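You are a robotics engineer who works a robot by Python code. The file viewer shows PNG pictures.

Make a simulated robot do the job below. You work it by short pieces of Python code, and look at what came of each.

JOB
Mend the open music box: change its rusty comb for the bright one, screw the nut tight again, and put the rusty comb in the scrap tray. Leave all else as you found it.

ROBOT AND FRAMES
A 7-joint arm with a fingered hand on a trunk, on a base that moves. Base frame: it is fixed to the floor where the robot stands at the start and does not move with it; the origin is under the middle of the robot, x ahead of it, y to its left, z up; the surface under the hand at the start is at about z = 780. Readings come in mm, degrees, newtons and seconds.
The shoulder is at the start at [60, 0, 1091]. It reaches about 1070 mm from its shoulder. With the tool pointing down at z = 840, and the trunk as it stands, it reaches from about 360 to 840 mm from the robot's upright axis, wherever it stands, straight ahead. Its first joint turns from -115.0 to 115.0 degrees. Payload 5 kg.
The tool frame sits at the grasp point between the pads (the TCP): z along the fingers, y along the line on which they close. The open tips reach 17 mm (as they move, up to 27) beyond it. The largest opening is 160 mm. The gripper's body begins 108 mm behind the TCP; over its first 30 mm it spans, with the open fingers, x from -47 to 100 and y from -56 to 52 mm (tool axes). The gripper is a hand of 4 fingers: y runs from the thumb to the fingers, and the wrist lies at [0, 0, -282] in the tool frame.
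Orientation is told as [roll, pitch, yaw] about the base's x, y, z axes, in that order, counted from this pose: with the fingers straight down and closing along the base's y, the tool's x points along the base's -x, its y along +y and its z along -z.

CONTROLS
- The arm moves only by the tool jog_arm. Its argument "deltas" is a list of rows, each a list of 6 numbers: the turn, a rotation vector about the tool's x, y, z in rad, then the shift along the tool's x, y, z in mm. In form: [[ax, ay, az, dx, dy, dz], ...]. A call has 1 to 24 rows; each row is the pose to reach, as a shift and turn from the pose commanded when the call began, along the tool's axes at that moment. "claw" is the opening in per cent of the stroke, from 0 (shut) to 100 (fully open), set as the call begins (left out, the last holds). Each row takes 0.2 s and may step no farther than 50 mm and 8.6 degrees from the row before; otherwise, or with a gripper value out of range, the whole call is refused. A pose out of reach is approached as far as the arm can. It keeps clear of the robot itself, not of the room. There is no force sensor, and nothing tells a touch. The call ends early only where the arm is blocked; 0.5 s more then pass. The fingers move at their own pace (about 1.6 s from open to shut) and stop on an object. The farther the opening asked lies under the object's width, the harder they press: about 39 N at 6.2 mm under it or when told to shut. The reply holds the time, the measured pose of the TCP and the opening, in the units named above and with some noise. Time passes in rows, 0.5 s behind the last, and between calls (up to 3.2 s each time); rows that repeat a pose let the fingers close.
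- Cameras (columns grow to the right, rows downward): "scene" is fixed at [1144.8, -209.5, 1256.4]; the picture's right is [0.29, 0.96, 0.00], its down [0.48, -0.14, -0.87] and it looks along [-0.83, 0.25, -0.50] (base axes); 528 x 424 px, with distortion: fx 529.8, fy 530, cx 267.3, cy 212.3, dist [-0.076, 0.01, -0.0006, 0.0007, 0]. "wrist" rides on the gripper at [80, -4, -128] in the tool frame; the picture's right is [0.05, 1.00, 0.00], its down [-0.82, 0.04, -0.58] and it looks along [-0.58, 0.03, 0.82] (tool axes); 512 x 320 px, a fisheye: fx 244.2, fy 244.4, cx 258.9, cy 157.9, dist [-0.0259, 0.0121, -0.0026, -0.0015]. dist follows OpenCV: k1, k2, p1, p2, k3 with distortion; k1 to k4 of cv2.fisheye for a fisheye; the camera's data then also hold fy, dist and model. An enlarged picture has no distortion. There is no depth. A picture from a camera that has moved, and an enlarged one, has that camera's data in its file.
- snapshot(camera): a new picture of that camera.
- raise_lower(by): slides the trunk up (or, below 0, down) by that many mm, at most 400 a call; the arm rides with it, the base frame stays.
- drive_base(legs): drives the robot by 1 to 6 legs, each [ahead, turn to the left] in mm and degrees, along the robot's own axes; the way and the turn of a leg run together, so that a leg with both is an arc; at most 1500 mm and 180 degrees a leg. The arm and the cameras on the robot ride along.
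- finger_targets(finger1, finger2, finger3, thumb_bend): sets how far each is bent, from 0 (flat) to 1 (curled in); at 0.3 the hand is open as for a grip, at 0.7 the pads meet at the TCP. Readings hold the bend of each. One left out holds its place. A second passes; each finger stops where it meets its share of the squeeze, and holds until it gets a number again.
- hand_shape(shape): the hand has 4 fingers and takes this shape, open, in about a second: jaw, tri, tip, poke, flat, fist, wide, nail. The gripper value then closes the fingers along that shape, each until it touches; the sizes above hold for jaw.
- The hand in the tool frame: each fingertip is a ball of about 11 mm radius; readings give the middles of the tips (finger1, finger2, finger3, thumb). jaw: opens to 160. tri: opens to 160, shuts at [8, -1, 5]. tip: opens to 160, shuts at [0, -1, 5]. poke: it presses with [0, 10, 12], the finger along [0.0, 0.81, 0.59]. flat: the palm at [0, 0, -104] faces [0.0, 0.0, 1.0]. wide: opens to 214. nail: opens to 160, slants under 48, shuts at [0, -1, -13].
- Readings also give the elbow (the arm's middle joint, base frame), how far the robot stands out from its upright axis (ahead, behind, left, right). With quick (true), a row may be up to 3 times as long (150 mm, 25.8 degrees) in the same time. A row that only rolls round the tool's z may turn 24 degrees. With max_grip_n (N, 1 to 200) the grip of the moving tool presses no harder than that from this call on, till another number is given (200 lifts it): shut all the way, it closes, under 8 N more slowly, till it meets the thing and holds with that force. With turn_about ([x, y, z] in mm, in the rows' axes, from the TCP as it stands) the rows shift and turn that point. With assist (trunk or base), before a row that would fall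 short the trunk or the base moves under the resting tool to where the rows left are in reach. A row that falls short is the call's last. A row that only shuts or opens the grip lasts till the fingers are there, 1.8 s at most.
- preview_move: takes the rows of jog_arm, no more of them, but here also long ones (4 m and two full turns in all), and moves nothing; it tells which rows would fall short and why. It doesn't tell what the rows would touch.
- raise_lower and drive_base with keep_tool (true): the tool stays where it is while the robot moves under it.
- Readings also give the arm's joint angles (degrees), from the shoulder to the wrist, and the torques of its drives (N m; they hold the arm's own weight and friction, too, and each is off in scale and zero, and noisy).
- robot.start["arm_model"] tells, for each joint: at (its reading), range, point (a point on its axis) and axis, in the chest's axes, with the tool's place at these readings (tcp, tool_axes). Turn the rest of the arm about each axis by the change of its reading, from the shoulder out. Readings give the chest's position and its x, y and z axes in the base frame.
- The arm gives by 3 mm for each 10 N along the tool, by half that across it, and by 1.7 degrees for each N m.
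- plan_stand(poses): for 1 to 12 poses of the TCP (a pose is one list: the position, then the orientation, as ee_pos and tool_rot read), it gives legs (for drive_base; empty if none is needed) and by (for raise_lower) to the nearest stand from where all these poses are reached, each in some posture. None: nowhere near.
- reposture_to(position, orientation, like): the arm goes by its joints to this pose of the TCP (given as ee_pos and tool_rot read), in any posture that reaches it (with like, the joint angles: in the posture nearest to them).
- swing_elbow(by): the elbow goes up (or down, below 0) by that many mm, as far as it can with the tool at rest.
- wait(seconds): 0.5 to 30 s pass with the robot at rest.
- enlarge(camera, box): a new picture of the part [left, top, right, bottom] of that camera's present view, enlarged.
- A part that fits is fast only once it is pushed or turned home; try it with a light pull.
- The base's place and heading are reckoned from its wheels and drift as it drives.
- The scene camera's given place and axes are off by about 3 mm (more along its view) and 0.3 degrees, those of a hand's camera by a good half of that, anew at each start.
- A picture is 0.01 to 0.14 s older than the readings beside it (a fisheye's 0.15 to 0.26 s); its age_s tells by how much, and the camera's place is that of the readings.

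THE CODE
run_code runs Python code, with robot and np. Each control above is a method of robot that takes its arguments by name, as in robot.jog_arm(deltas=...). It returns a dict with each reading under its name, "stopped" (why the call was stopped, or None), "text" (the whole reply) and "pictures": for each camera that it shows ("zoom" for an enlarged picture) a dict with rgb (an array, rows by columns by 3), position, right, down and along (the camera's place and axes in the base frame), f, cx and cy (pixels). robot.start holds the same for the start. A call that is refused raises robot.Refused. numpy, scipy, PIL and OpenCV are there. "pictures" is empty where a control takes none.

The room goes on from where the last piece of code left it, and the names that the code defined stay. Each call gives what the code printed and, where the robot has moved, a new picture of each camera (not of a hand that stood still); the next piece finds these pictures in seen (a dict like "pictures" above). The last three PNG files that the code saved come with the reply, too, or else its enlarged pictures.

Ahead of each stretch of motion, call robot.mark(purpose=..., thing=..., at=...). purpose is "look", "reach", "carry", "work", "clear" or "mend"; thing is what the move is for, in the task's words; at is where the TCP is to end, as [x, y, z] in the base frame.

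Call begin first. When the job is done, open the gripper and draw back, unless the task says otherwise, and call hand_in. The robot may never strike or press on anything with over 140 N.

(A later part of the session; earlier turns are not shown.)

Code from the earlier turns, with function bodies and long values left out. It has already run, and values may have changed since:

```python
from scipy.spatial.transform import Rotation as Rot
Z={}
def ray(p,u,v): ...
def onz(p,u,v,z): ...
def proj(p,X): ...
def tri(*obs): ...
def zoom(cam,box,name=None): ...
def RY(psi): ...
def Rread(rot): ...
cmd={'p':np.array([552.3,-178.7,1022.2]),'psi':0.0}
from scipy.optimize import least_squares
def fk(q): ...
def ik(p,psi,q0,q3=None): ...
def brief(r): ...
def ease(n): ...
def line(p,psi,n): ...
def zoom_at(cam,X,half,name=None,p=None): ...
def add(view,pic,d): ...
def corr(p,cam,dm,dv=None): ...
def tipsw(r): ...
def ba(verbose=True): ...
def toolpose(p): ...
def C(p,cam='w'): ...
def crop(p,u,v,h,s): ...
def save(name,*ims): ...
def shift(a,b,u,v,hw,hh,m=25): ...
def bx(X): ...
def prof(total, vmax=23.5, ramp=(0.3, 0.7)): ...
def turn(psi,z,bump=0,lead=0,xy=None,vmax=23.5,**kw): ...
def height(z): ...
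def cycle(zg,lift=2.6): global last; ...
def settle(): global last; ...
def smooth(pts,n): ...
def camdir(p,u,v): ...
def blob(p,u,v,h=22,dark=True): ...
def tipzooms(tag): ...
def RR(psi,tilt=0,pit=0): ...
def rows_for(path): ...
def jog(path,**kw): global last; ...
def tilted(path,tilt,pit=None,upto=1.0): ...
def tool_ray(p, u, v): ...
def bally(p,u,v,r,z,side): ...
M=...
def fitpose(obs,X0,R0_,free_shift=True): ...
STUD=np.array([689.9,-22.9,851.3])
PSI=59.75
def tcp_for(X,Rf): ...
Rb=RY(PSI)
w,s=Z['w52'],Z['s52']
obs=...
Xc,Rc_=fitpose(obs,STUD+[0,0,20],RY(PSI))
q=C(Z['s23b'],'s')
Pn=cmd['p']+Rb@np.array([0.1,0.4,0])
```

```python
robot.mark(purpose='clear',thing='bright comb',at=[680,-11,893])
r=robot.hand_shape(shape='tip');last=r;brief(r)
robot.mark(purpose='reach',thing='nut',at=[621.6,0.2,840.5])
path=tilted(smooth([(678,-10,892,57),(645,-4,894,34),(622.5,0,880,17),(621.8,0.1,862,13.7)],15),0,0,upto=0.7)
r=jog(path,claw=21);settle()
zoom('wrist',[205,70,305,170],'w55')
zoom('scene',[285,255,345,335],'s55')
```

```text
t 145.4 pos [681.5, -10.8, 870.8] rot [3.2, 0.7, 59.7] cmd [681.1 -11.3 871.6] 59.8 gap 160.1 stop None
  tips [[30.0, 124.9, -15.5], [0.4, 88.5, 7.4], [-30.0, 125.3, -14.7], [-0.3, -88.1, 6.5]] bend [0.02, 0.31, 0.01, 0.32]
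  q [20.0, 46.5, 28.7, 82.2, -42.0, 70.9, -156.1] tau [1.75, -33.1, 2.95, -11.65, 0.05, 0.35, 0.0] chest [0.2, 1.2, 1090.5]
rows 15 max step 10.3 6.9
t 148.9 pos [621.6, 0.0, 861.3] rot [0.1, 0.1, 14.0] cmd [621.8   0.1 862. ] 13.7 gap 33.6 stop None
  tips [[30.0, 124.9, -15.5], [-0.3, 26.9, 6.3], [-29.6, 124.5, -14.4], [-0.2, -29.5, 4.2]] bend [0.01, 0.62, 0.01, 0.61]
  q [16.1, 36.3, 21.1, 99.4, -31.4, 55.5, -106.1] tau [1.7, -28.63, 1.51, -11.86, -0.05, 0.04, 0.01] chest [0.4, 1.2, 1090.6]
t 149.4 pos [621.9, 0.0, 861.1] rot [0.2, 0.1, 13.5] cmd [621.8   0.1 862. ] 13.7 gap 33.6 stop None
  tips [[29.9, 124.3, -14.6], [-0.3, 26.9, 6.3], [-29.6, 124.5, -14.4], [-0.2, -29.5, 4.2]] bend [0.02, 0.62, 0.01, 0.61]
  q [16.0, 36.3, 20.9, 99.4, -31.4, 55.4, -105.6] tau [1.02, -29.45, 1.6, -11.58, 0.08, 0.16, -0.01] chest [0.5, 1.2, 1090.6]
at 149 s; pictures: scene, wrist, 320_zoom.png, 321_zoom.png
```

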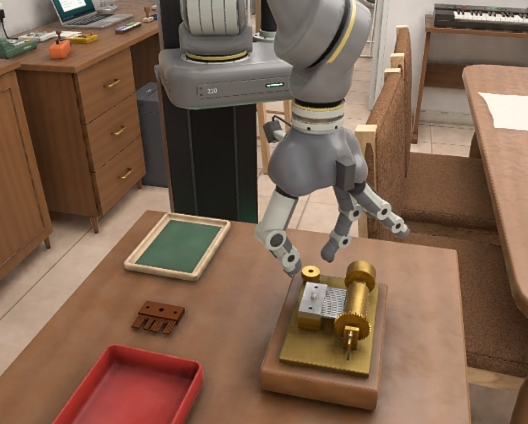

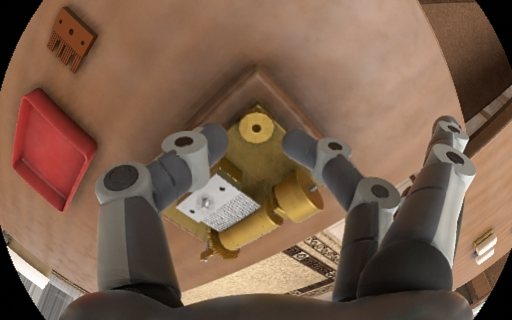

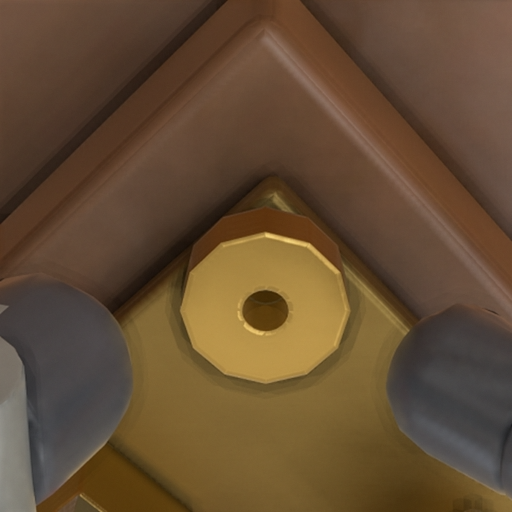

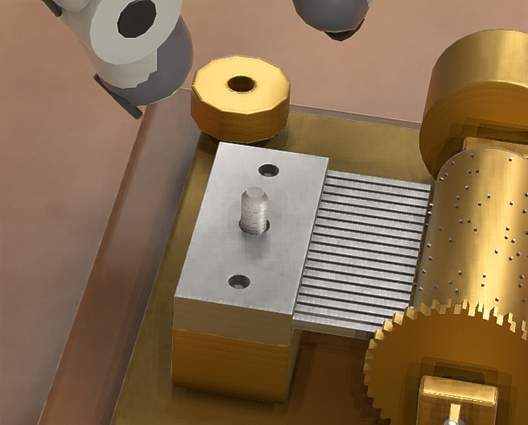

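```python
X,e=tri((C(Z['w55']),265.5,310.5),(C(Z['s55'],'s'),241,84));P0,Rt=toolpose(Z['w55']);g=Rt.T@(X-P0);print(X,e,g)
o,d=tool_ray(Z['w55'],265.5,310.5);g2=o+d*((P0[2]-838)-o[2])/d[2];print(g2,P0)
o,d=tool_ray(Z['w21'],262.5,286.3);print(o+d*(2.3-o[2])/d[2])
Pn=cmd['p']+RY(13.7)@np.array([g2[0],g2[1]+0.3,0]);Pn[2]=841.0;print(Pn)
r=jog(smooth([(*Pn,13.7)],6))
r=jog([(cmd['p'],cmd['psi'])],claw=11.5,max_grip_n=11)
zoom('wrist',[205,90,305,190],'w56')
zoom('scene',[290,255,340,305],'s56')
```

```text
[622.73072724   0.21336177 837.18171107] [0.10519217842601274, 0.10519217842600155] [ 0.44991771  0.90479692 23.07713498]
[ 0.95049745  0.79703097 22.25526405] [623.49129453  -0.55409225 860.25526405]
[0.02532403 0.64445087 2.3       ]
[620.61672626   0.94070542 841.        ]
rows 6 max step 4.8 0.0
t 150.9 pos [622.1, 1.0, 841.2] rot [0.2, 0.2, 13.5] cmd [620.6   0.9 841. ] 13.7 gap 33.6 stop None
  tips [[29.9, 124.3, -14.6], [-0.3, 26.9, 6.3], [-29.6, 124.5, -14.4], [-0.2, -29.5, 4.2]] bend [0.02, 0.62, 0.01, 0.61]
  q [15.5, 38.1, 20.4, 99.9, -31.5, 52.8, -104.1] tau [1.8, -28.68, 1.7, -10.77, 0.01, 0.06, -0.01] chest [0.5, 1.1, 1090.6]
t 152.2 pos [621.8, 1.4, 841.1] rot [0.2, 0.2, 13.6] cmd [620.6   0.9 841. ] 13.7 gap 22.1 stop None
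  tips [[29.9, 108.3, -2.9], [0.2, 20.6, 6.3], [-29.4, 109.5, -3.0], [0.3, -22.2, 3.2]] bend [0.15, 0.65, 0.14, 0.64]
  q [15.5, 38.1, 20.4, 99.9, -31.5, 52.8, -104.1] tau [2.7, -29.79, 0.86, -11.38, -0.11, -0.32, -0.07] chest [0.4, 1.2, 1090.6]
at 152 s; pictures: scene, wrist, 325_zoom.png, 326_zoom.png
```

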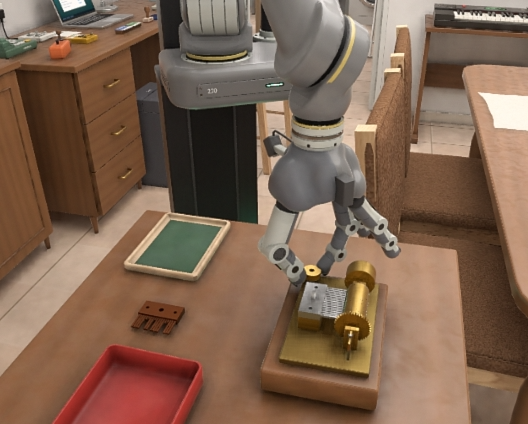

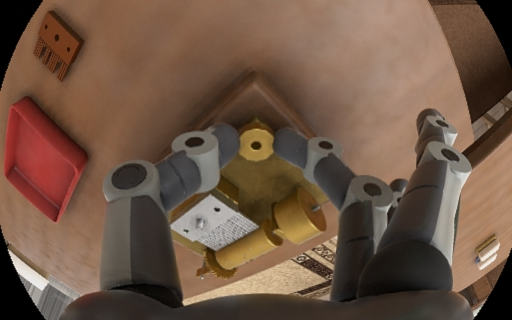

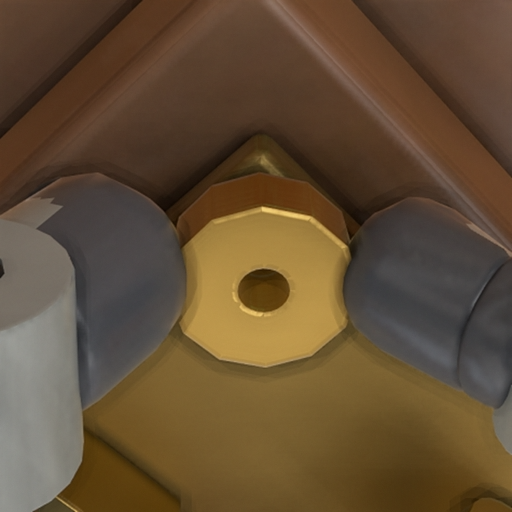

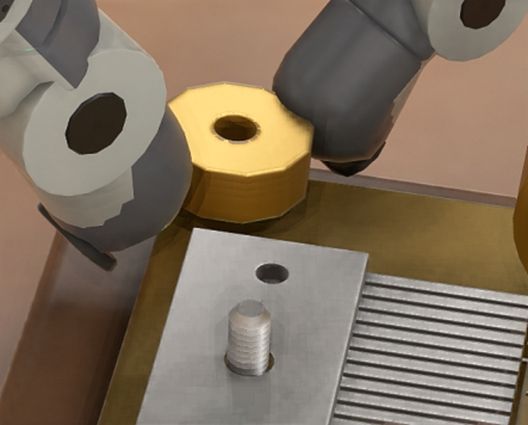

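```python
r=robot.finger_targets(finger1=0,finger3=0);last=r;brief(r)
robot.mark(purpose='carry',thing='nut',at=[689.8,-22.8,872])
r=jog(smooth([(620.7,0.9,850,13.7)],4))
z=zoom('wrist',[205,90,305,190],'w57');sh=shift(Z['w56'],z,264,291,40,35);print(sh)
if abs(sh[1])<8:
    r=jog(smooth([(623,0,876,20),(655,-10,892,46),(687,-22,890,71),(690.2,-23.4,883,74)],15));settle()
    zoom('wrist',[205,90,305,190],'w58')
    zoom('scene',[285,255,345,325],'s58')
```

```text
t 153.1 pos [621.8, 1.4, 841.1] rot [0.2, 0.2, 13.6] cmd [620.6   0.9 841. ] 13.7 gap 132.9 stop None
  tips [[30.5, 122.0, -12.7], [0.2, 20.6, 6.3], [-29.8, 122.5, -13.1], [0.3, -22.2, 3.2]] bend [0.05, 0.65, 0.03, 0.64]
  q [15.5, 38.1, 20.4, 99.9, -31.5, 52.8, -104.1] tau [2.69, -30.46, -0.19, -11.99, -0.2, -0.41, -0.04] chest [0.4, 1.2, 1090.6]
rows 4 max step 2.9 0.0
t 154.2 pos [621.1, 2.0, 850.7] rot [0.2, 0.1, 13.5] cmd [620.7   0.9 850. ] 13.7 gap 133.6 stop None
  tips [[29.9, 122.6, -13.1], [-0.4, 19.6, 5.1], [-29.8, 122.5, -13.1], [0.3, -22.2, 3.2]] bend [0.04, 0.65, 0.03, 0.64]
  q [15.7, 37.1, 20.7, 100.0, -31.4, 53.7, -104.6] tau [1.53, -28.96, 1.37, -11.29, -0.06, 0.32, -0.07] chest [0.4, 1.2, 1090.6]
(-1.65, -0.22, 1.0)
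rows 15 max step 11.1 7.3
t 157.6 pos [690.2, -22.1, 881.3] rot [-0.1, 0.1, 73.7] cmd [690.2 -23.4 883. ] 74.0 gap 133.6 stop None
  tips [[29.9, 122.6, -13.1], [-0.4, 19.6, 5.1], [-29.8, 122.5, -13.1], [0.3, -22.2, 3.2]] bend [0.04, 0.65, 0.03, 0.64]
  q [22.5, 45.2, 31.1, 83.5, -44.4, 68.5, -167.9] tau [1.16, -31.81, 3.31, -12.12, -0.16, 0.22, -0.03] chest [0.4, 1.2, 1090.6]
t 158.1 pos [690.4, -22.2, 881.1] rot [-0.1, 0.1, 73.6] cmd [690.2 -23.4 883. ] 74.0 gap 133.6 stop None
  tips [[29.9, 122.6, -13.1], [-0.4, 19.6, 5.1], [-29.8, 122.5, -13.1], [0.3, -22.2, 3.2]] bend [0.04, 0.65, 0.03, 0.64]
  q [22.5, 45.2, 31.1, 83.5, -44.4, 68.5, -167.9] tau [1.7, -32.89, 3.78, -11.53, -0.03, 0.23, -0.03] chest [0.6, 1.1, 1090.6]
at 158 s; pictures: scene, wrist, 330_zoom.png, 333_zoom.png, 334_zoom.png
```

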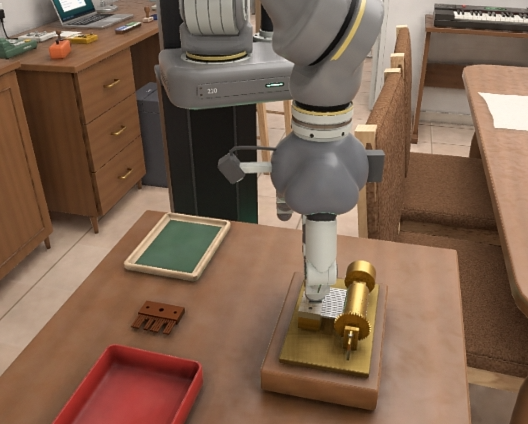

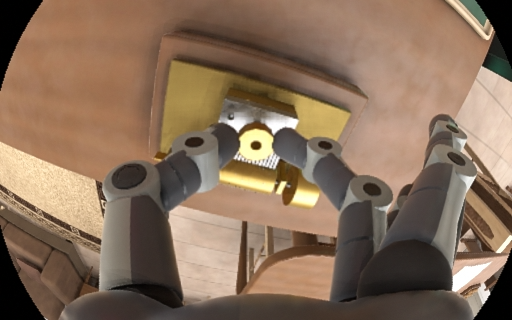

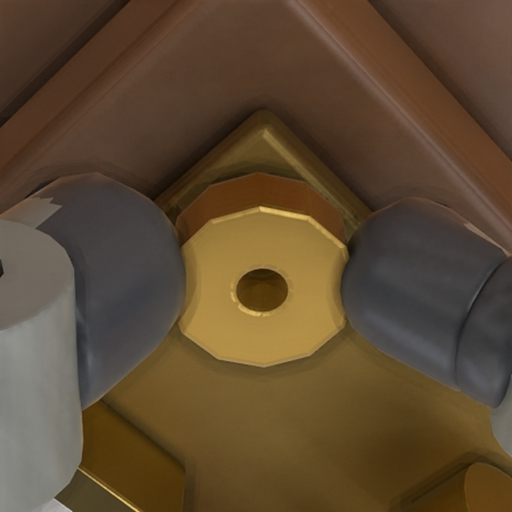

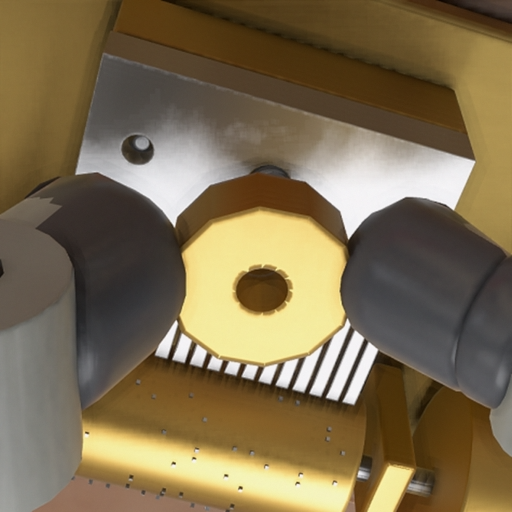

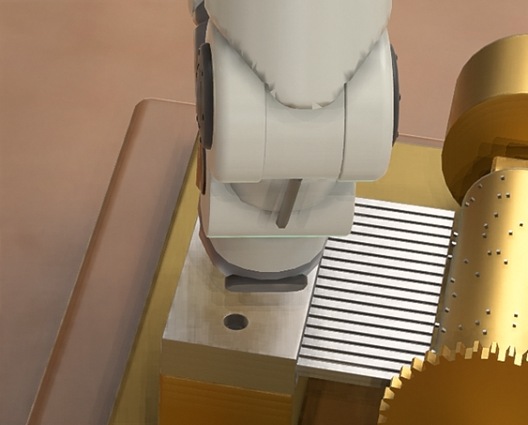

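```python
X,e=tri((C(Z['w56']),264,291),(C(Z['s56'],'s'),236.5,127.5));P0,Rt=toolpose(Z['w56']);print(X,e,Rt.T@(X-P0))
def nutpose(p,guess,pts):
    # fit top polygon + bottom back vertices of the 12-gon in the tool frame
    def f(x):
        R=Rot.from_rotvec(np.radians(x[3:6])).as_matrix();res=[]
        for k,lev,u,v in pts:
            a=np.radians(30*k);Xp=x[:3]+R@(np.array([x[6]*np.cos(a),x[6]*np.sin(a),lev*x[7]]) if k is not None and k<90 else np.zeros(3))
            o,d=tool_ray(p,u,v);res.append(np.cross(Xp-o,d)/0.1)
        res.append([(x[6]-12.45)/0.08,(x[7]-9.5)/0.5,0])
        return np.concatenate(res)
    s=least_squares(f,guess);print('nut',s.x.round(2),np.sqrt(np.diag(np.linalg.inv(s.jac.T@s.jac))).round(2));return s.x
w=Z['w58']
obs=[(w,'w','bl',104,52),(w,'w','br',475,160),(w,'w','hl',138,149),(w,'w','bbl',115,30),(w,'w','bbr',467,134),(w,'w','tr',356,405),
(Z['s58'],'s','bl',162,339),(Z['s58'],'s','fl',297,359),(Z['s58'],'s','hl',236,321)]
Xc,Rc_=fitpose(obs,STUD,RY(PSI));P0,Rt=toolpose(w)
gs=Rt.T@(Xc-P0);ax_=Rt.T@Rc_[:,2];print(Xc,'comb centre in tool',gs,'axis',ax_, Rot.from_matrix(RY(PSI).T@Rc_).as_euler('xyz',degrees=True))
for zn in (2.5,3,3.5,4):
    o,d=tool_ray(w,262.5,290.5);print(zn,(o+d*(zn-o[2])/d[2]).round(2))
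zoom('wrist',[232,118,282,168],'w58b')
```

```text
[622.09730473   2.02175644 837.77124303] [0.03241067985646298, 0.03241067985655928] [-0.85795055  0.84819398  2.61052084]
res [0.17, 0.09, 0.18, 0.48, 0.15, 0.03, 0.01, 0.03, 0.12, 0.42] sd [0.08 0.14 0.3 ] [0.39 0.3  0.14] shift [-1.02  0.39  1.28]
[690.99149606 -22.96225179 849.37952014] comb centre in tool [-1.19135374  1.40113477 32.75595636] axis [-0.01096277  0.00304936  0.99998312] [-0.25848446 -0.43969782  0.15825363]
2.5 [-0.74  0.68  2.5 ]
3 [-1.06  0.69  3.  ]
3.5 [-1.37  0.7   3.5 ]
4 [-1.69  0.71  4.  ]
at 158 s; pictures: 336_zoom.png
```

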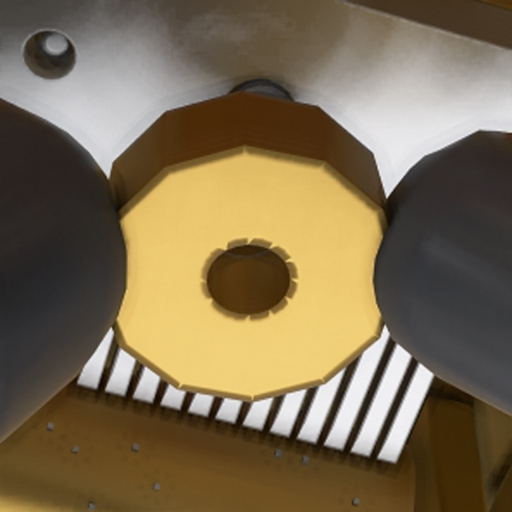

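```python
Pn=cmd['p']+RY(74)@np.array([-0.4,0.7,7.0])
r=jog(smooth([(*Pn,74)],4));settle()
w=zoom('wrist',[205,90,305,190],'w59')
sh={k:shift(Z['w58'],w,u,v,14,14,45) for k,(u,v) in dict(bl=(108,52),br=(468,156),hl=(138,149),nut=(262,290)).items()};print(sh)
```

```text
rows 4 max step 2.3 0.0
t 159.2 pos [689.5, -22.8, 873.8] rot [-0.1, 0.1, 73.6] cmd [689.6 -22.8 876. ] 74.0 gap 133.6 stop None
  tips [[29.9, 122.6, -13.1], [-0.4, 19.6, 5.1], [-29.8, 122.5, -13.1], [0.3, -22.2, 3.2]] bend [0.04, 0.65, 0.03, 0.64]
  q [22.4, 45.7, 30.9, 83.9, -44.5, 67.6, -167.3] tau [1.92, -32.29, 3.54, -10.95, -0.05, 0.05, 0.0] chest [0.4, 1.1, 1090.6]
t 159.7 pos [689.5, -22.8, 873.8] rot [-0.1, 0.1, 73.6] cmd [689.6 -22.8 876. ] 74.0 gap 133.6 stop None
  tips [[29.9, 122.6, -13.1], [-0.4, 19.6, 5.1], [-29.8, 122.5, -13.1], [0.3, -22.2, 3.2]] bend [0.04, 0.65, 0.03, 0.64]
  q [22.4, 45.7, 30.9, 83.9, -44.5, 67.6, -167.3] tau [1.77, -32.29, 3.29, -11.69, -0.05, 0.1, -0.06] chest [0.5, 1.1, 1090.6]
{'bl': (-12.11, 17.95, 0.92), 'br': (1.54, 21.13, 0.97), 'hl': (-9.98, 20.78, 0.75), 'nut': (0.92, 0.6, 0.94)}
at 160 s; pictures: scene, wrist, 339_zoom.png
```

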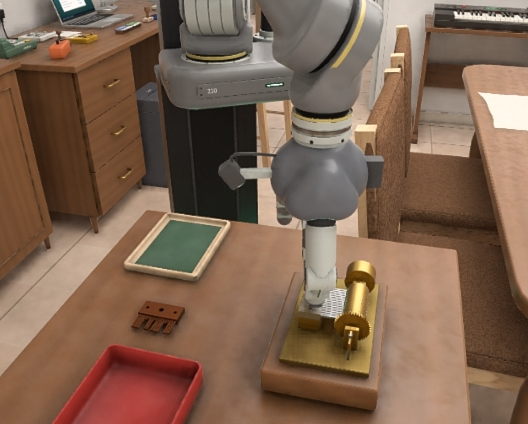

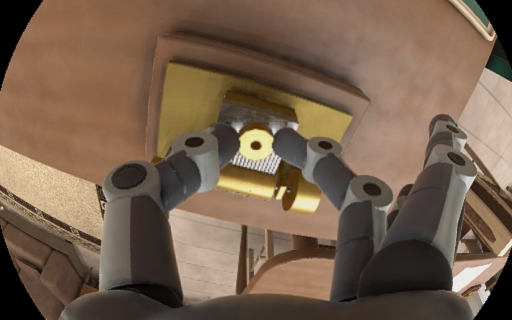

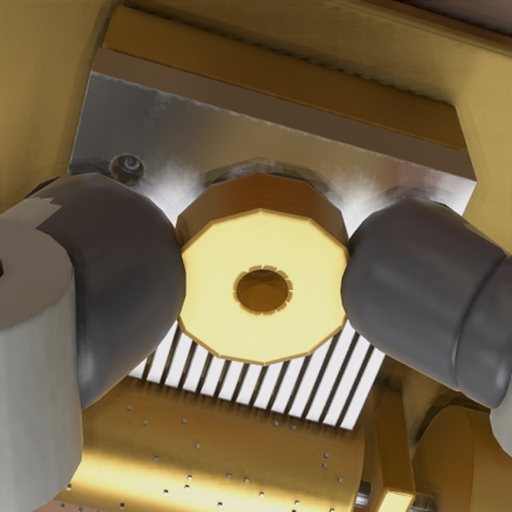

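```python
def combtool(w,pts,z=None):
    P0,Rt=toolpose(w);Rr=Rt.T@RY(PSI)
    def f(x):
        R=Rr@Rot.from_rotvec([0,0,x[3]]).as_matrix();res=[]
        for k,u,v in pts:
            o,d=tool_ray(w,u,v);res.append(np.cross(x[:3]+R@np.array(M[k],float)-o,d))
        return np.concatenate(res)
    s=least_squares(f,[0,0,22,0]);print(s.x[:3].round(2),round(np.degrees(s.x[3]),2),np.abs(s.fun).max().round(2));return s.x[:3]
combtool(Z['w58'],[('bl',104,52),('br',475,160),('hl',138,149),('bbl',115,30),('bbr',467,134),('tr',356,405)])
combtool(Z['w59'],[('bl',91,70),('br',476.5,181),('hl',127,169.5),('bbl',103,47),('bbr',468,153),('tr',352,430)])
combtool(Z['w22'],[('bl',94,79),('br',482,185),('hl',132,175),('bbl',103,53),('bbr',474,157),('tr',359,435)])
combtool(Z['w19'],[('bl',89,87),('br',485,191),('hl',127,184),('bbl',100,60),('bbr',476,162),('tr',362,444)])
```

```text
[-1.18  1.42 32.67] 0.25 0.38
[-1.    0.51 25.54] 0.33 0.34
[-1.17  1.19 24.14] -0.41 0.24
[-0.81  1.09 21.11] -1.11 0.26
at 160 s; pictures: none, as the robot has not moved
```

```python
robot.mark(purpose='work',thing='nut',at=[689.7,-22.8,869])
Pn=cmd['p']+RY(74)@np.array([-0.1,-0.1,0])
r=jog([(Pn+[0,0,-d],74) for d in (1.2,2.6,4.2,5.5,6.3)]);settle()
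w=zoom('wrist',[205,90,305,190],'w60')
print({k:shift(Z['w59'],w,u,v,hh,hh,45) for k,(u,v,hh) in dict(bl=(96,70,14),br=(470,177,14),nut=(262,290,36),thumb=(60,215,20),fing=(460,330,30)).items()})
zoom('wrist',[237,125,277,165],'w60b')
```

```text
t 160.9 pos [687.7, -22.4, 870.5] rot [-0.1, 0.1, 73.6] cmd [689.8 -22.8 869.7] 74.0 gap 133.7 stop None
  tips [[29.9, 122.6, -13.1], [-0.4, 19.6, 5.1], [-29.8, 122.5, -13.1], [0.3, -22.2, 3.2]] bend [0.04, 0.65, 0.03, 0.64]
  q [22.3, 46.1, 30.8, 84.0, -44.5, 67.0, -166.9] tau [0.51, -31.47, 3.71, -11.86, 0.09, -0.28, -0.04] chest [0.3, 1.0, 1090.6]
t 161.4 pos [687.6, -22.5, 870.3] rot [-0.1, 0.1, 73.6] cmd [689.8 -22.8 869.7] 74.0 gap 133.7 stop None
  tips [[29.9, 122.6, -13.1], [-0.4, 19.6, 5.1], [-29.8, 122.5, -13.1], [0.3, -22.2, 3.2]] bend [0.04, 0.65, 0.03, 0.64]
  q [22.3, 46.1, 30.8, 84.1, -44.5, 67.0, -166.9] tau [1.87, -31.09, 3.64, -11.12, 0.16, -0.18, 0.05] chest [0.3, 1.0, 1090.6]
{'bl': (-6.36, 15.75, 0.87), 'br': (3.04, 17.54, 0.94), 'nut': (-0.1, -2.33, 0.99), 'thumb': (-0.27, -0.13, 1.0), 'fing': (-0.07, 0.06, 0.99)}
at 161 s; pictures: scene, wrist, 343_zoom.png, 344_zoom.png
```

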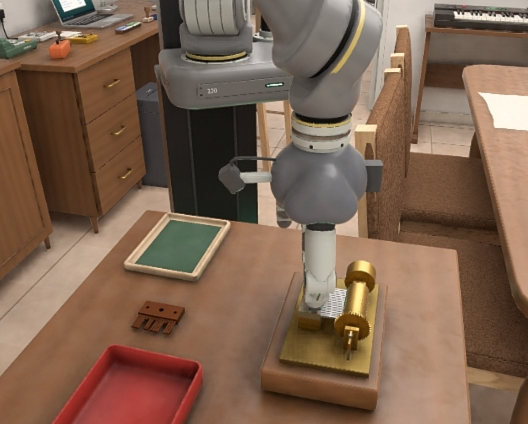

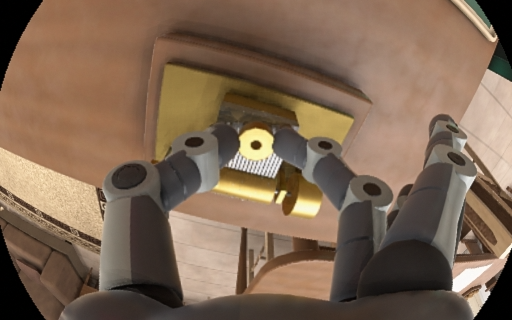

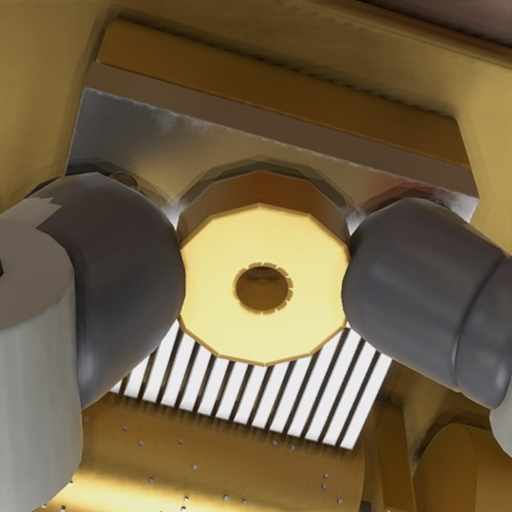

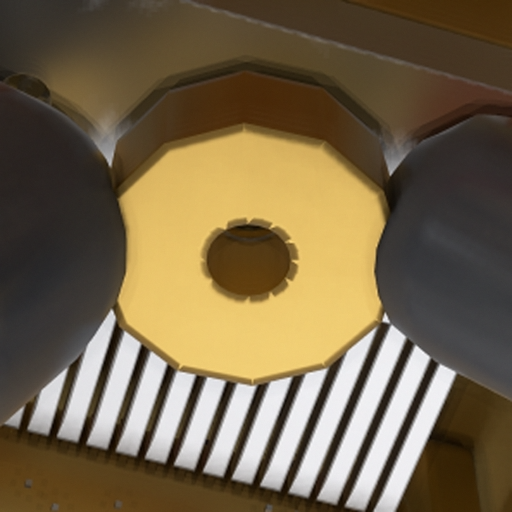

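```python
base60=dict(bl=(85,86),br=(480,197),kl=(111,19),kr=(459,120))
M['kl']=(12.9,-27.7,26.3);M['kr']=(12.9,27.7,26.3)
def rise(w,ref='w60'):
    pts=[]
    for k,(u,v) in base60.items():
        du={'bl':8,'br':-8,'kl':4,'kr':-4}[k]
        s_=shift(Z[ref],w,u+du,max(v,20),16,16,30);pts.append((k,u+s_[0],v+s_[1]))
    c=combtool(w,pts)
    s_=shift(Z[ref],w,262,288,36,32,45);o,d=tool_ray(w,262.4+s_[0],288.3+s_[1])
    t=(c[0]-o[0])/d[0];X=o+d*t
    print('rise',round(c[2]-X[2]-13,2),'lateral',round(X[1]-c[1],2),'match',s_);return c[2]-X[2]-13
rise(Z['w60'])
def screw(psi,z1,g=(-0.4,0.6),vmax=23.5,**kw):
    g=np.array([*g,0]);a=cmd['psi'];c=cmd['p']+RY(a)@g;z0=cmd['p'][2];path=[]
    for t in prof(psi-a,vmax):
        ps=a+(psi-a)*t;p=c-RY(ps)@g;p[2]=z0+(z1-z0)*t;path.append((p,ps))
    return jog(path,**kw)
r=screw(-286,869.7)
w=zoom('wrist',[205,90,305,190],'w61');rise(w)
```

```text
[-0.74  0.52 19.72] -0.05 0.36
rise 3.69 lateral 0.14 match (0.0, 0.0, 1.0)
t 165.3 pos [689.9, -22.2, 869.0] rot [0.0, 0.1, 73.6] cmd [689.8 -22.8 869.7] -286.0 gap 133.9 stop None
  tips [[29.9, 122.6, -13.1], [-0.4, 19.6, 5.1], [-29.8, 122.5, -13.1], [0.0, -23.2, 3.2]] bend [0.04, 0.65, 0.03, 0.64]
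  q [-29.4, 53.5, -50.3, 84.0, 22.8, 74.6, 146.2] tau [0.68, -31.83, -10.88, -10.77, 0.3, 0.54, 0.0] chest [0.5, 1.1, 1090.6]
[-0.74  0.6  19.01] 3.03 0.28
rise 2.81 lateral 0.15 match (0.75, -0.69, 0.98)
at 165 s; pictures: scene, wrist, 347_zoom.png
```

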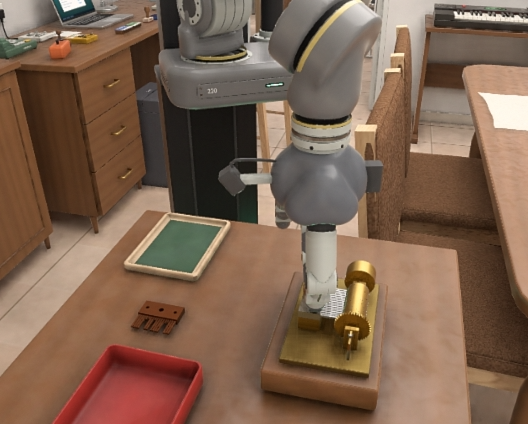

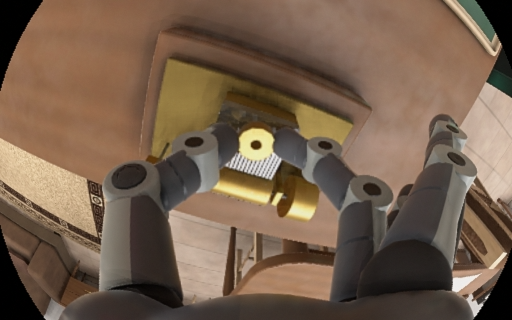

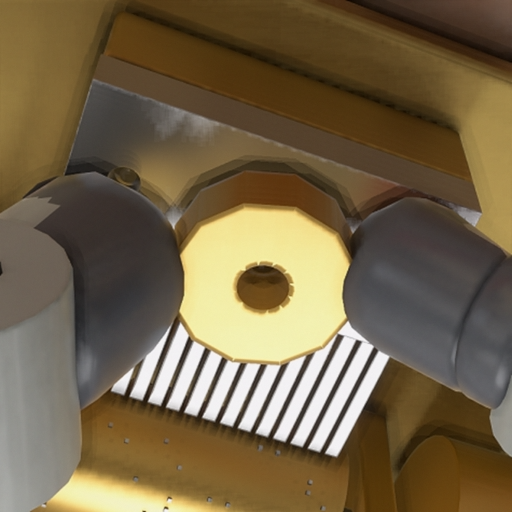

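```python
def cycle_on(zg,z1,to=-286,force=11):
    global last
    robot.mark(purpose='reach',thing='nut',at=[689.8,-22.8,zg])
    r=turn(74,zg,bump=1.3,lead=1,xy=(690.2,-23.2),claw=21)
    robot.mark(purpose='work',thing='nut',at=[689.8,-22.8,z1])
    r=jog([(cmd['p'],cmd['psi'])],claw=11.5,max_grip_n=force)
    d=r['fingertips'][1][1]-r['fingertips'][3][1]
    a=zoom('wrist',[205,90,305,190],'wa');rise(a)
    if not(38<d<45 and r['ee_pos'][2]<zg+2): print('grip?',d);return False
    r=robot.finger_targets(finger1=0,finger3=0);last=r;brief(r)
    if min(r['fingertips'][0][1],r['fingertips'][2][1])<110: print('idle?');return False
    g=np.array([-0.3,0.5,0]);a_=cmd['psi'];c=cmd['p']+RY(a_)@g;path=[]
    for t in prof(to-a_):
        ps=a_+(to-a_)*t;p=c-RY(ps)@g;p[2]=zg+(z1-zg)*min(1,t*4);path.append((p,ps))
    r=jog(path)
    a=zoom('wrist',[205,90,305,190],'wb')
    if to==-286: rise(a)
    return True
cycle_on(870.7,869.8)
```

```text
t 170.3 pos [689.9, -24.5, 869.3] rot [-0.1, 0.2, 74.5] cmd [690.2 -23.2 870.7] 74.0 gap 33.5 stop None
  tips [[29.7, 124.4, -14.6], [-0.1, 26.9, 6.2], [-30.1, 125.4, -15.1], [-0.5, -28.2, 4.9]] bend [0.01, 0.62, 0.01, 0.61]
  q [22.4, 46.2, 30.9, 83.9, -44.8, 67.2, -167.6] tau [1.52, -32.02, 3.45, -12.04, -0.02, 0.17, 0.0] chest [0.5, 1.2, 1090.6]
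t 171.8 pos [689.5, -24.2, 869.1] rot [0.0, 0.1, 74.1] cmd [690.2 -23.2 870.7] 74.0 gap 21.1 stop None
  tips [[29.4, 108.7, -1.7], [-0.6, 19.9, 5.0], [-30.2, 106.6, -2.7], [-0.6, -22.5, 3.5]] bend [0.16, 0.66, 0.17, 0.65]
  q [22.3, 46.1, 30.9, 83.9, -44.7, 67.2, -167.3] tau [2.21, -33.01, 4.14, -13.37, -0.23, -0.6, -0.06] chest [0.4, 1.2, 1090.6]
[-1.08  0.67 19.36] 0.05 0.37
rise 2.67 lateral 0.14 match (1.09, -0.46, 0.98)
t 172.8 pos [689.5, -24.2, 869.2] rot [0.0, 0.1, 74.1] cmd [690.2 -23.2 870.7] 74.0 gap 123.9 stop None
  tips [[29.9, 113.1, -4.7], [-0.6, 19.9, 5.0], [-30.2, 117.9, -8.8], [-0.6, -22.5, 3.5]] bend [0.1, 0.66, 0.08, 0.65]
  q [22.3, 46.1, 30.9, 83.9, -44.7, 67.2, -167.3] tau [1.75, -33.92, 3.22, -12.99, -0.24, -0.68, 0.05] chest [0.4, 1.2, 1090.6]
t 176.8 pos [688.8, -22.3, 869.7] rot [0.2, -0.1, 73.6] cmd [690.2 -23.2 869.8] -286.0 gap 124.6 stop None
  tips [[30.3, 113.4, -5.3], [0.4, 19.3, 6.1], [-29.2, 118.5, -10.0], [0.0, -22.1, 4.1]] bend [0.1, 0.66, 0.07, 0.65]
  q [-29.1, 53.4, -50.0, 83.8, 22.6, 74.9, 146.0] tau [1.17, -32.0, -11.33, -11.56, 0.31, -0.45, 0.02] chest [0.2, 1.2, 1090.6]
[-0.7   0.13 19.07] 1.08 0.22
rise 2.2 lateral 0.21 match (-2.41, -3.84, 0.98)
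at 177 s; pictures: scene, wrist, 351_zoom.png, 354_zoom.png
```

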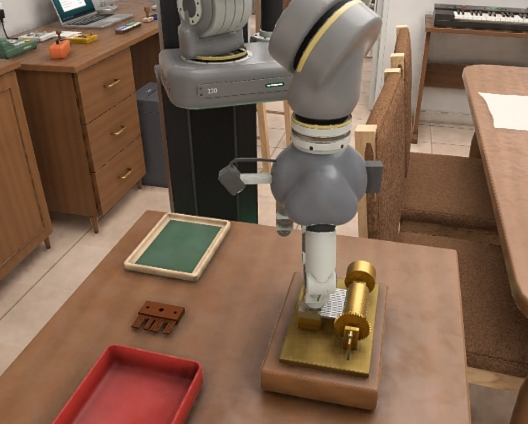

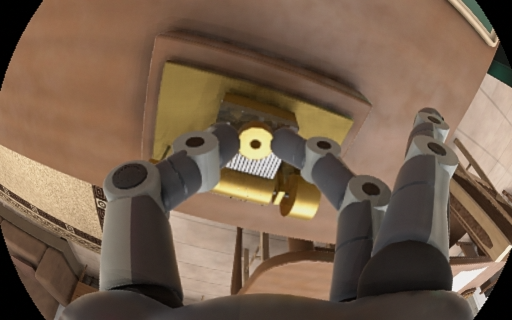

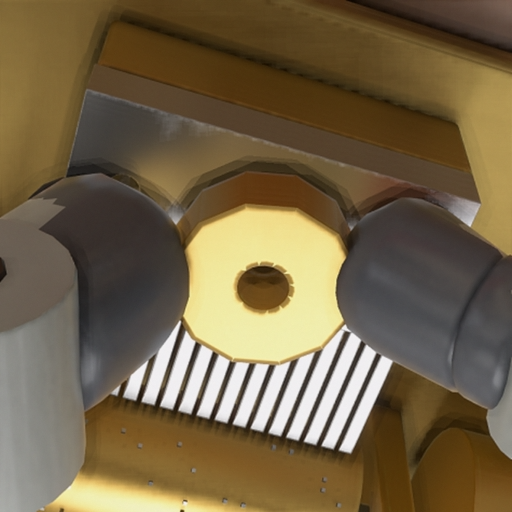

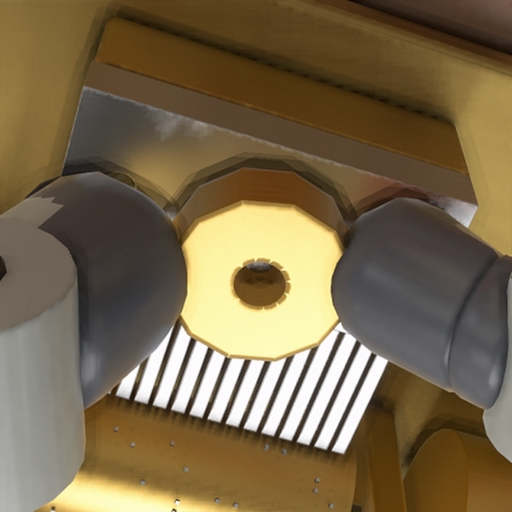

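```python
cycle_on(870.4,869.7)
zoom('wrist',[237,122,277,162],'w63b')
```

```text
t 181.9 pos [689.4, -23.5, 870.5] rot [-0.2, 0.0, 74.0] cmd [690.2 -23.2 870.4] 74.0 gap 33.4 stop None
  tips [[30.1, 123.6, -15.2], [0.2, 26.9, 6.0], [-29.9, 123.9, -15.3], [-0.3, -28.7, 3.4]] bend [0.02, 0.62, 0.02, 0.61]
  q [22.5, 46.3, 31.1, 83.8, -44.7, 67.1, -167.3] tau [1.81, -32.29, 3.53, -11.42, 0.09, 0.15, 0.11] chest [0.4, 1.2, 1090.6]
t 183.4 pos [688.9, -23.3, 870.2] rot [0.0, 0.0, 73.9] cmd [690.2 -23.2 870.4] 74.0 gap 21.3 stop None
  tips [[30.2, 106.8, -1.1], [-1.0, 19.7, 6.2], [-29.7, 106.5, -2.3], [0.3, -21.4, 3.4]] bend [0.17, 0.65, 0.17, 0.65]
  q [22.5, 46.2, 31.1, 83.9, -44.7, 67.1, -167.1] tau [2.35, -34.06, 3.28, -13.27, -0.25, -0.55, -0.02] chest [0.4, 1.2, 1090.6]
[-0.51  0.81 18.98] -0.03 0.35
rise 1.84 lateral 0.18 match (2.71, -5.91, 0.98)
t 184.4 pos [688.9, -23.3, 870.3] rot [0.0, 0.0, 73.9] cmd [690.2 -23.2 870.4] 74.0 gap 129.3 stop None
  tips [[29.9, 118.9, -10.3], [-1.0, 19.7, 6.2], [-30.0, 119.3, -10.3], [0.3, -21.4, 3.4]] bend [0.07, 0.66, 0.07, 0.65]
  q [22.5, 46.2, 31.1, 83.9, -44.7, 67.1, -167.1] tau [2.68, -33.34, 3.49, -13.08, -0.25, -0.59, -0.05] chest [0.4, 1.2, 1090.6]
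t 188.4 pos [690.0, -21.9, 869.5] rot [0.1, -0.2, 73.5] cmd [690.2 -23.2 869.7] -286.0 gap 130.4 stop None
  tips [[29.7, 120.0, -10.4], [-0.1, 19.0, 6.3], [-30.2, 120.6, -11.7], [0.1, -22.0, 4.5]] bend [0.06, 0.66, 0.06, 0.65]
  q [-29.1, 53.4, -50.0, 83.9, 22.8, 74.7, 146.1] tau [1.83, -32.28, -11.86, -12.16, 0.16, -0.62, 0.06] chest [0.2, 1.2, 1090.6]
[-0.45  0.41 18.9 ] 2.17 0.32
rise 1.05 lateral 0.21 match (-0.07, -9.31, 0.92)
at 188 s; pictures: scene, wrist, 358_zoom.png, 361_zoom.png, 362_zoom.png
```

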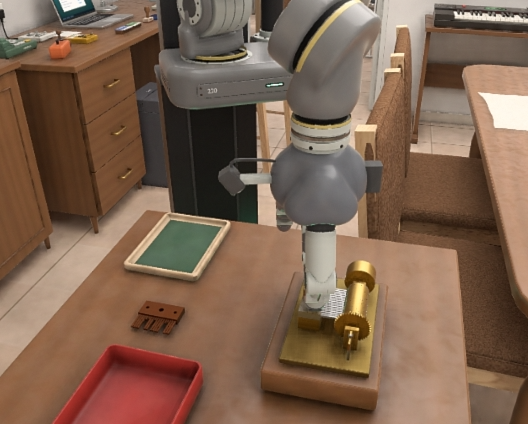

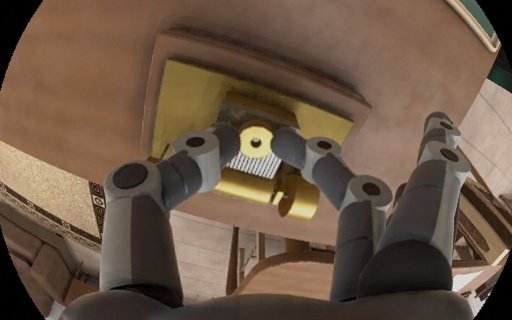

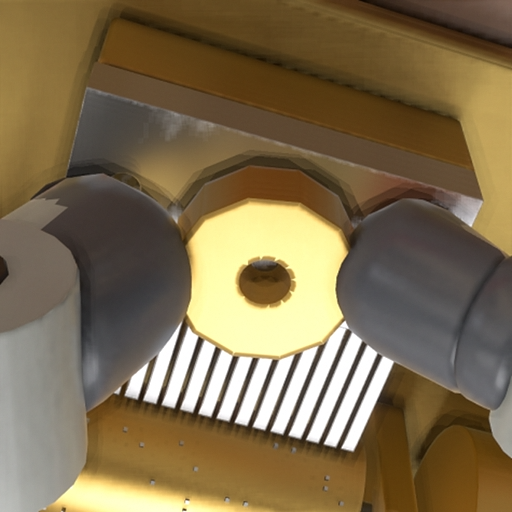

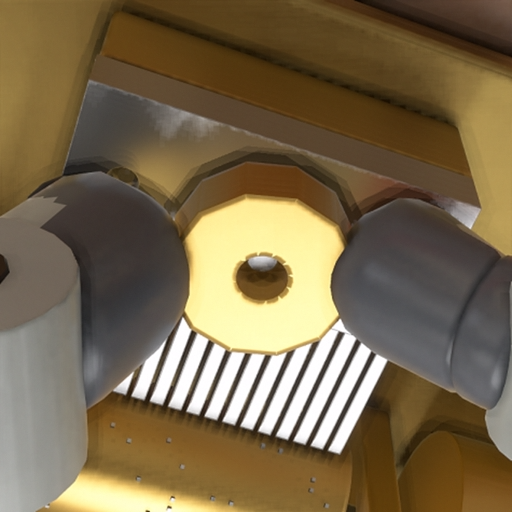

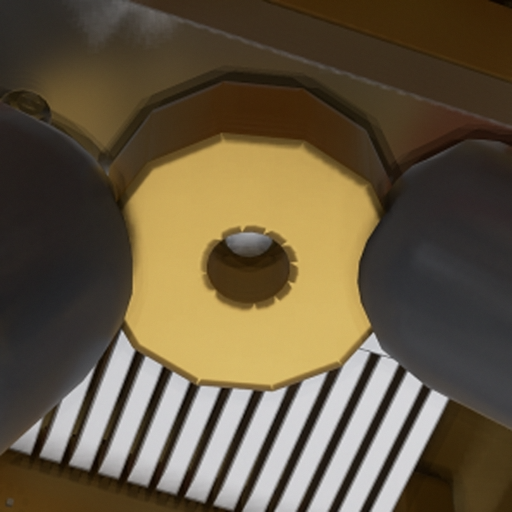

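```python
cycle_on(870.0,869.5)
zoom('wrist',[237,122,277,162],'w64b')
```

```text
t 193.5 pos [691.3, -23.5, 870.4] rot [0.2, 0.1, 74.4] cmd [690.2 -23.2 870. ] 74.0 gap 33.8 stop None
  tips [[29.6, 125.0, -15.3], [0.2, 27.4, 6.1], [-29.7, 123.6, -13.5], [0.3, -29.8, 3.7]] bend [0.01, 0.62, 0.01, 0.61]
  q [22.4, 46.5, 31.0, 83.5, -44.9, 67.5, -167.7] tau [1.72, -31.74, 3.76, -11.8, 0.08, 0.36, 0.1] chest [0.5, 1.2, 1090.6]
t 194.6 pos [690.7, -23.3, 869.1] rot [0.1, 0.1, 74.1] cmd [690.2 -23.2 870. ] 74.0 gap 22.6 stop None
  tips [[29.9, 114.1, -6.4], [0.0, 20.3, 6.5], [-29.7, 115.2, -5.8], [0.6, -20.9, 3.2]] bend [0.11, 0.65, 0.1, 0.65]
  q [22.4, 46.5, 31.0, 83.6, -44.8, 67.4, -167.4] tau [2.14, -34.04, 4.02, -13.34, -0.28, -0.41, -0.04] chest [0.4, 1.2, 1090.6]
[-0.75  1.21 18.03] 0.03 0.36
rise 0.85 lateral 0.2 match (5.85, -4.42, 0.92)
t 195.5 pos [690.9, -23.3, 869.4] rot [0.1, 0.1, 74.1] cmd [690.2 -23.2 870. ] 74.0 gap 134.3 stop None
  tips [[30.2, 124.7, -14.1], [0.0, 20.3, 6.5], [-30.0, 121.0, -12.6], [0.6, -20.9, 3.2]] bend [0.02, 0.65, 0.05, 0.65]
  q [22.4, 46.5, 31.0, 83.6, -44.8, 67.4, -167.5] tau [1.94, -33.67, 3.55, -13.48, -0.24, -0.56, -0.02] chest [0.4, 1.2, 1090.6]
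t 199.5 pos [690.4, -22.9, 869.2] rot [0.0, -0.3, 73.5] cmd [690.2 -23.2 869.5] -286.0 gap 134.6 stop None
  tips [[30.2, 124.7, -14.1], [0.0, 20.3, 6.5], [-30.3, 121.7, -12.9], [0.6, -20.9, 3.2]] bend [0.02, 0.66, 0.04, 0.65]
  q [-29.0, 53.4, -50.0, 83.9, 22.9, 74.6, 146.1] tau [1.4, -31.88, -11.33, -10.86, 0.34, -0.18, -0.01] chest [0.2, 1.2, 1090.6]
[-0.61  0.81 18.94] 2.29 0.21
rise 0.56 lateral 0.19 match (2.85, -10.31, 0.78)
at 199 s; pictures: scene, wrist, 366_zoom.png, 369_zoom.png, 370_zoom.png
```

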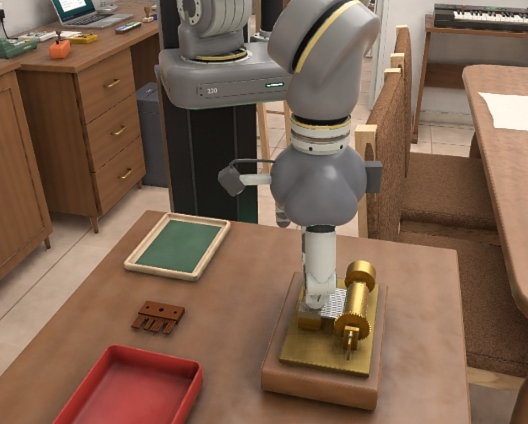

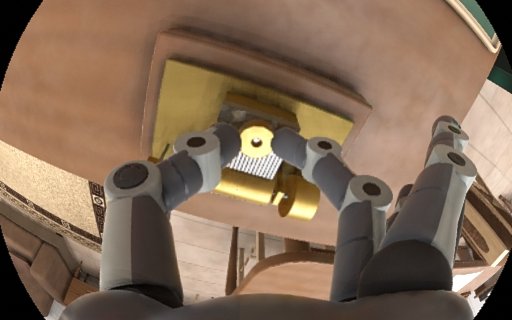

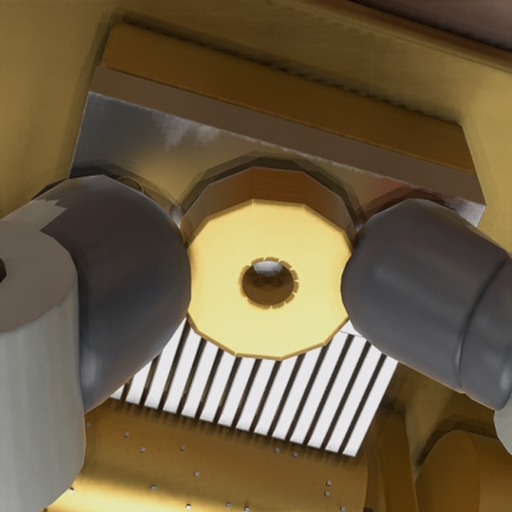

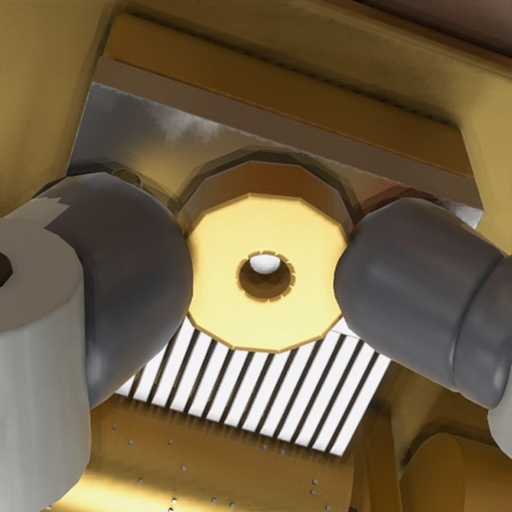

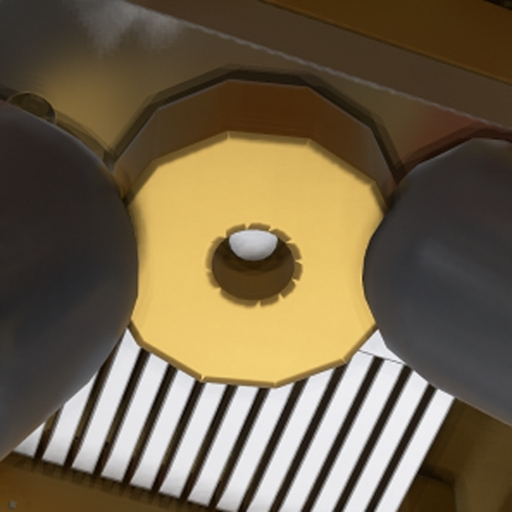

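```python
robot.mark(purpose='reach',thing='nut',at=[690,-23,866])
r=turn(-28,871.5,bump=0.5,lead=1,xy=(690.0,-23.0),claw=20)
g=np.array([0,0.5,6.0])
NC=np.array([689.9,-22.9,860.3])
def at(psi,tilt=-3.0): return NC-RR(psi,tilt,0)@g
r=jog([((cmd['p']+at(-19))/2,-23.5,-1.5,0),(at(-19)+[0,0,0.8],-19,-3,0),(at(-19),-19,-3,0)])
zoom('wrist',[205,90,305,190],'w65')
zoom('scene',[285,265,345,325],'s65')
print(tipsw(last))
```

```text
t 203.5 pos [689.4, -22.6, 869.8] rot [0.1, -0.2, -27.7] cmd [690.  -23.  871.5] -28.0 gap 32.0 stop None
  tips [[30.0, 124.3, -14.8], [0.3, 25.4, 6.2], [-30.7, 124.1, -14.9], [-0.2, -28.6, 4.0]] bend [0.01, 0.62, 0.02, 0.62]
  q [9.9, 42.6, 11.5, 84.0, -26.9, 63.4, -75.1] tau [1.79, -33.7, -0.37, -12.21, 0.05, 0.01, -0.09] chest [0.5, 1.2, 1090.6]
t 204.4 pos [691.0, -24.3, 864.9] rot [2.9, 0.1, -18.8] cmd [689.6 -23.7 866.3] -19.0 gap 32.0 stop None
  tips [[30.0, 124.3, -14.8], [0.3, 25.4, 6.2], [-30.7, 124.1, -14.9], [-0.2, -28.6, 4.0]] bend [0.01, 0.62, 0.02, 0.62]
  q [13.7, 43.1, 15.1, 84.7, -25.9, 61.8, -84.9] tau [2.63, -32.49, 1.11, -11.54, 0.09, 0.06, 0.03] chest [0.6, 1.1, 1090.6]
[[702.40039893 102.16508918 886.0220767 ]
 [698.98405123   0.11047921 859.99353174]
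 [759.79606875  82.40966402 886.00588848]
 [682.04056051 -51.20931365 859.45782371]]
at 204 s; pictures: scene, wrist, 374_zoom.png, 375_zoom.png
```

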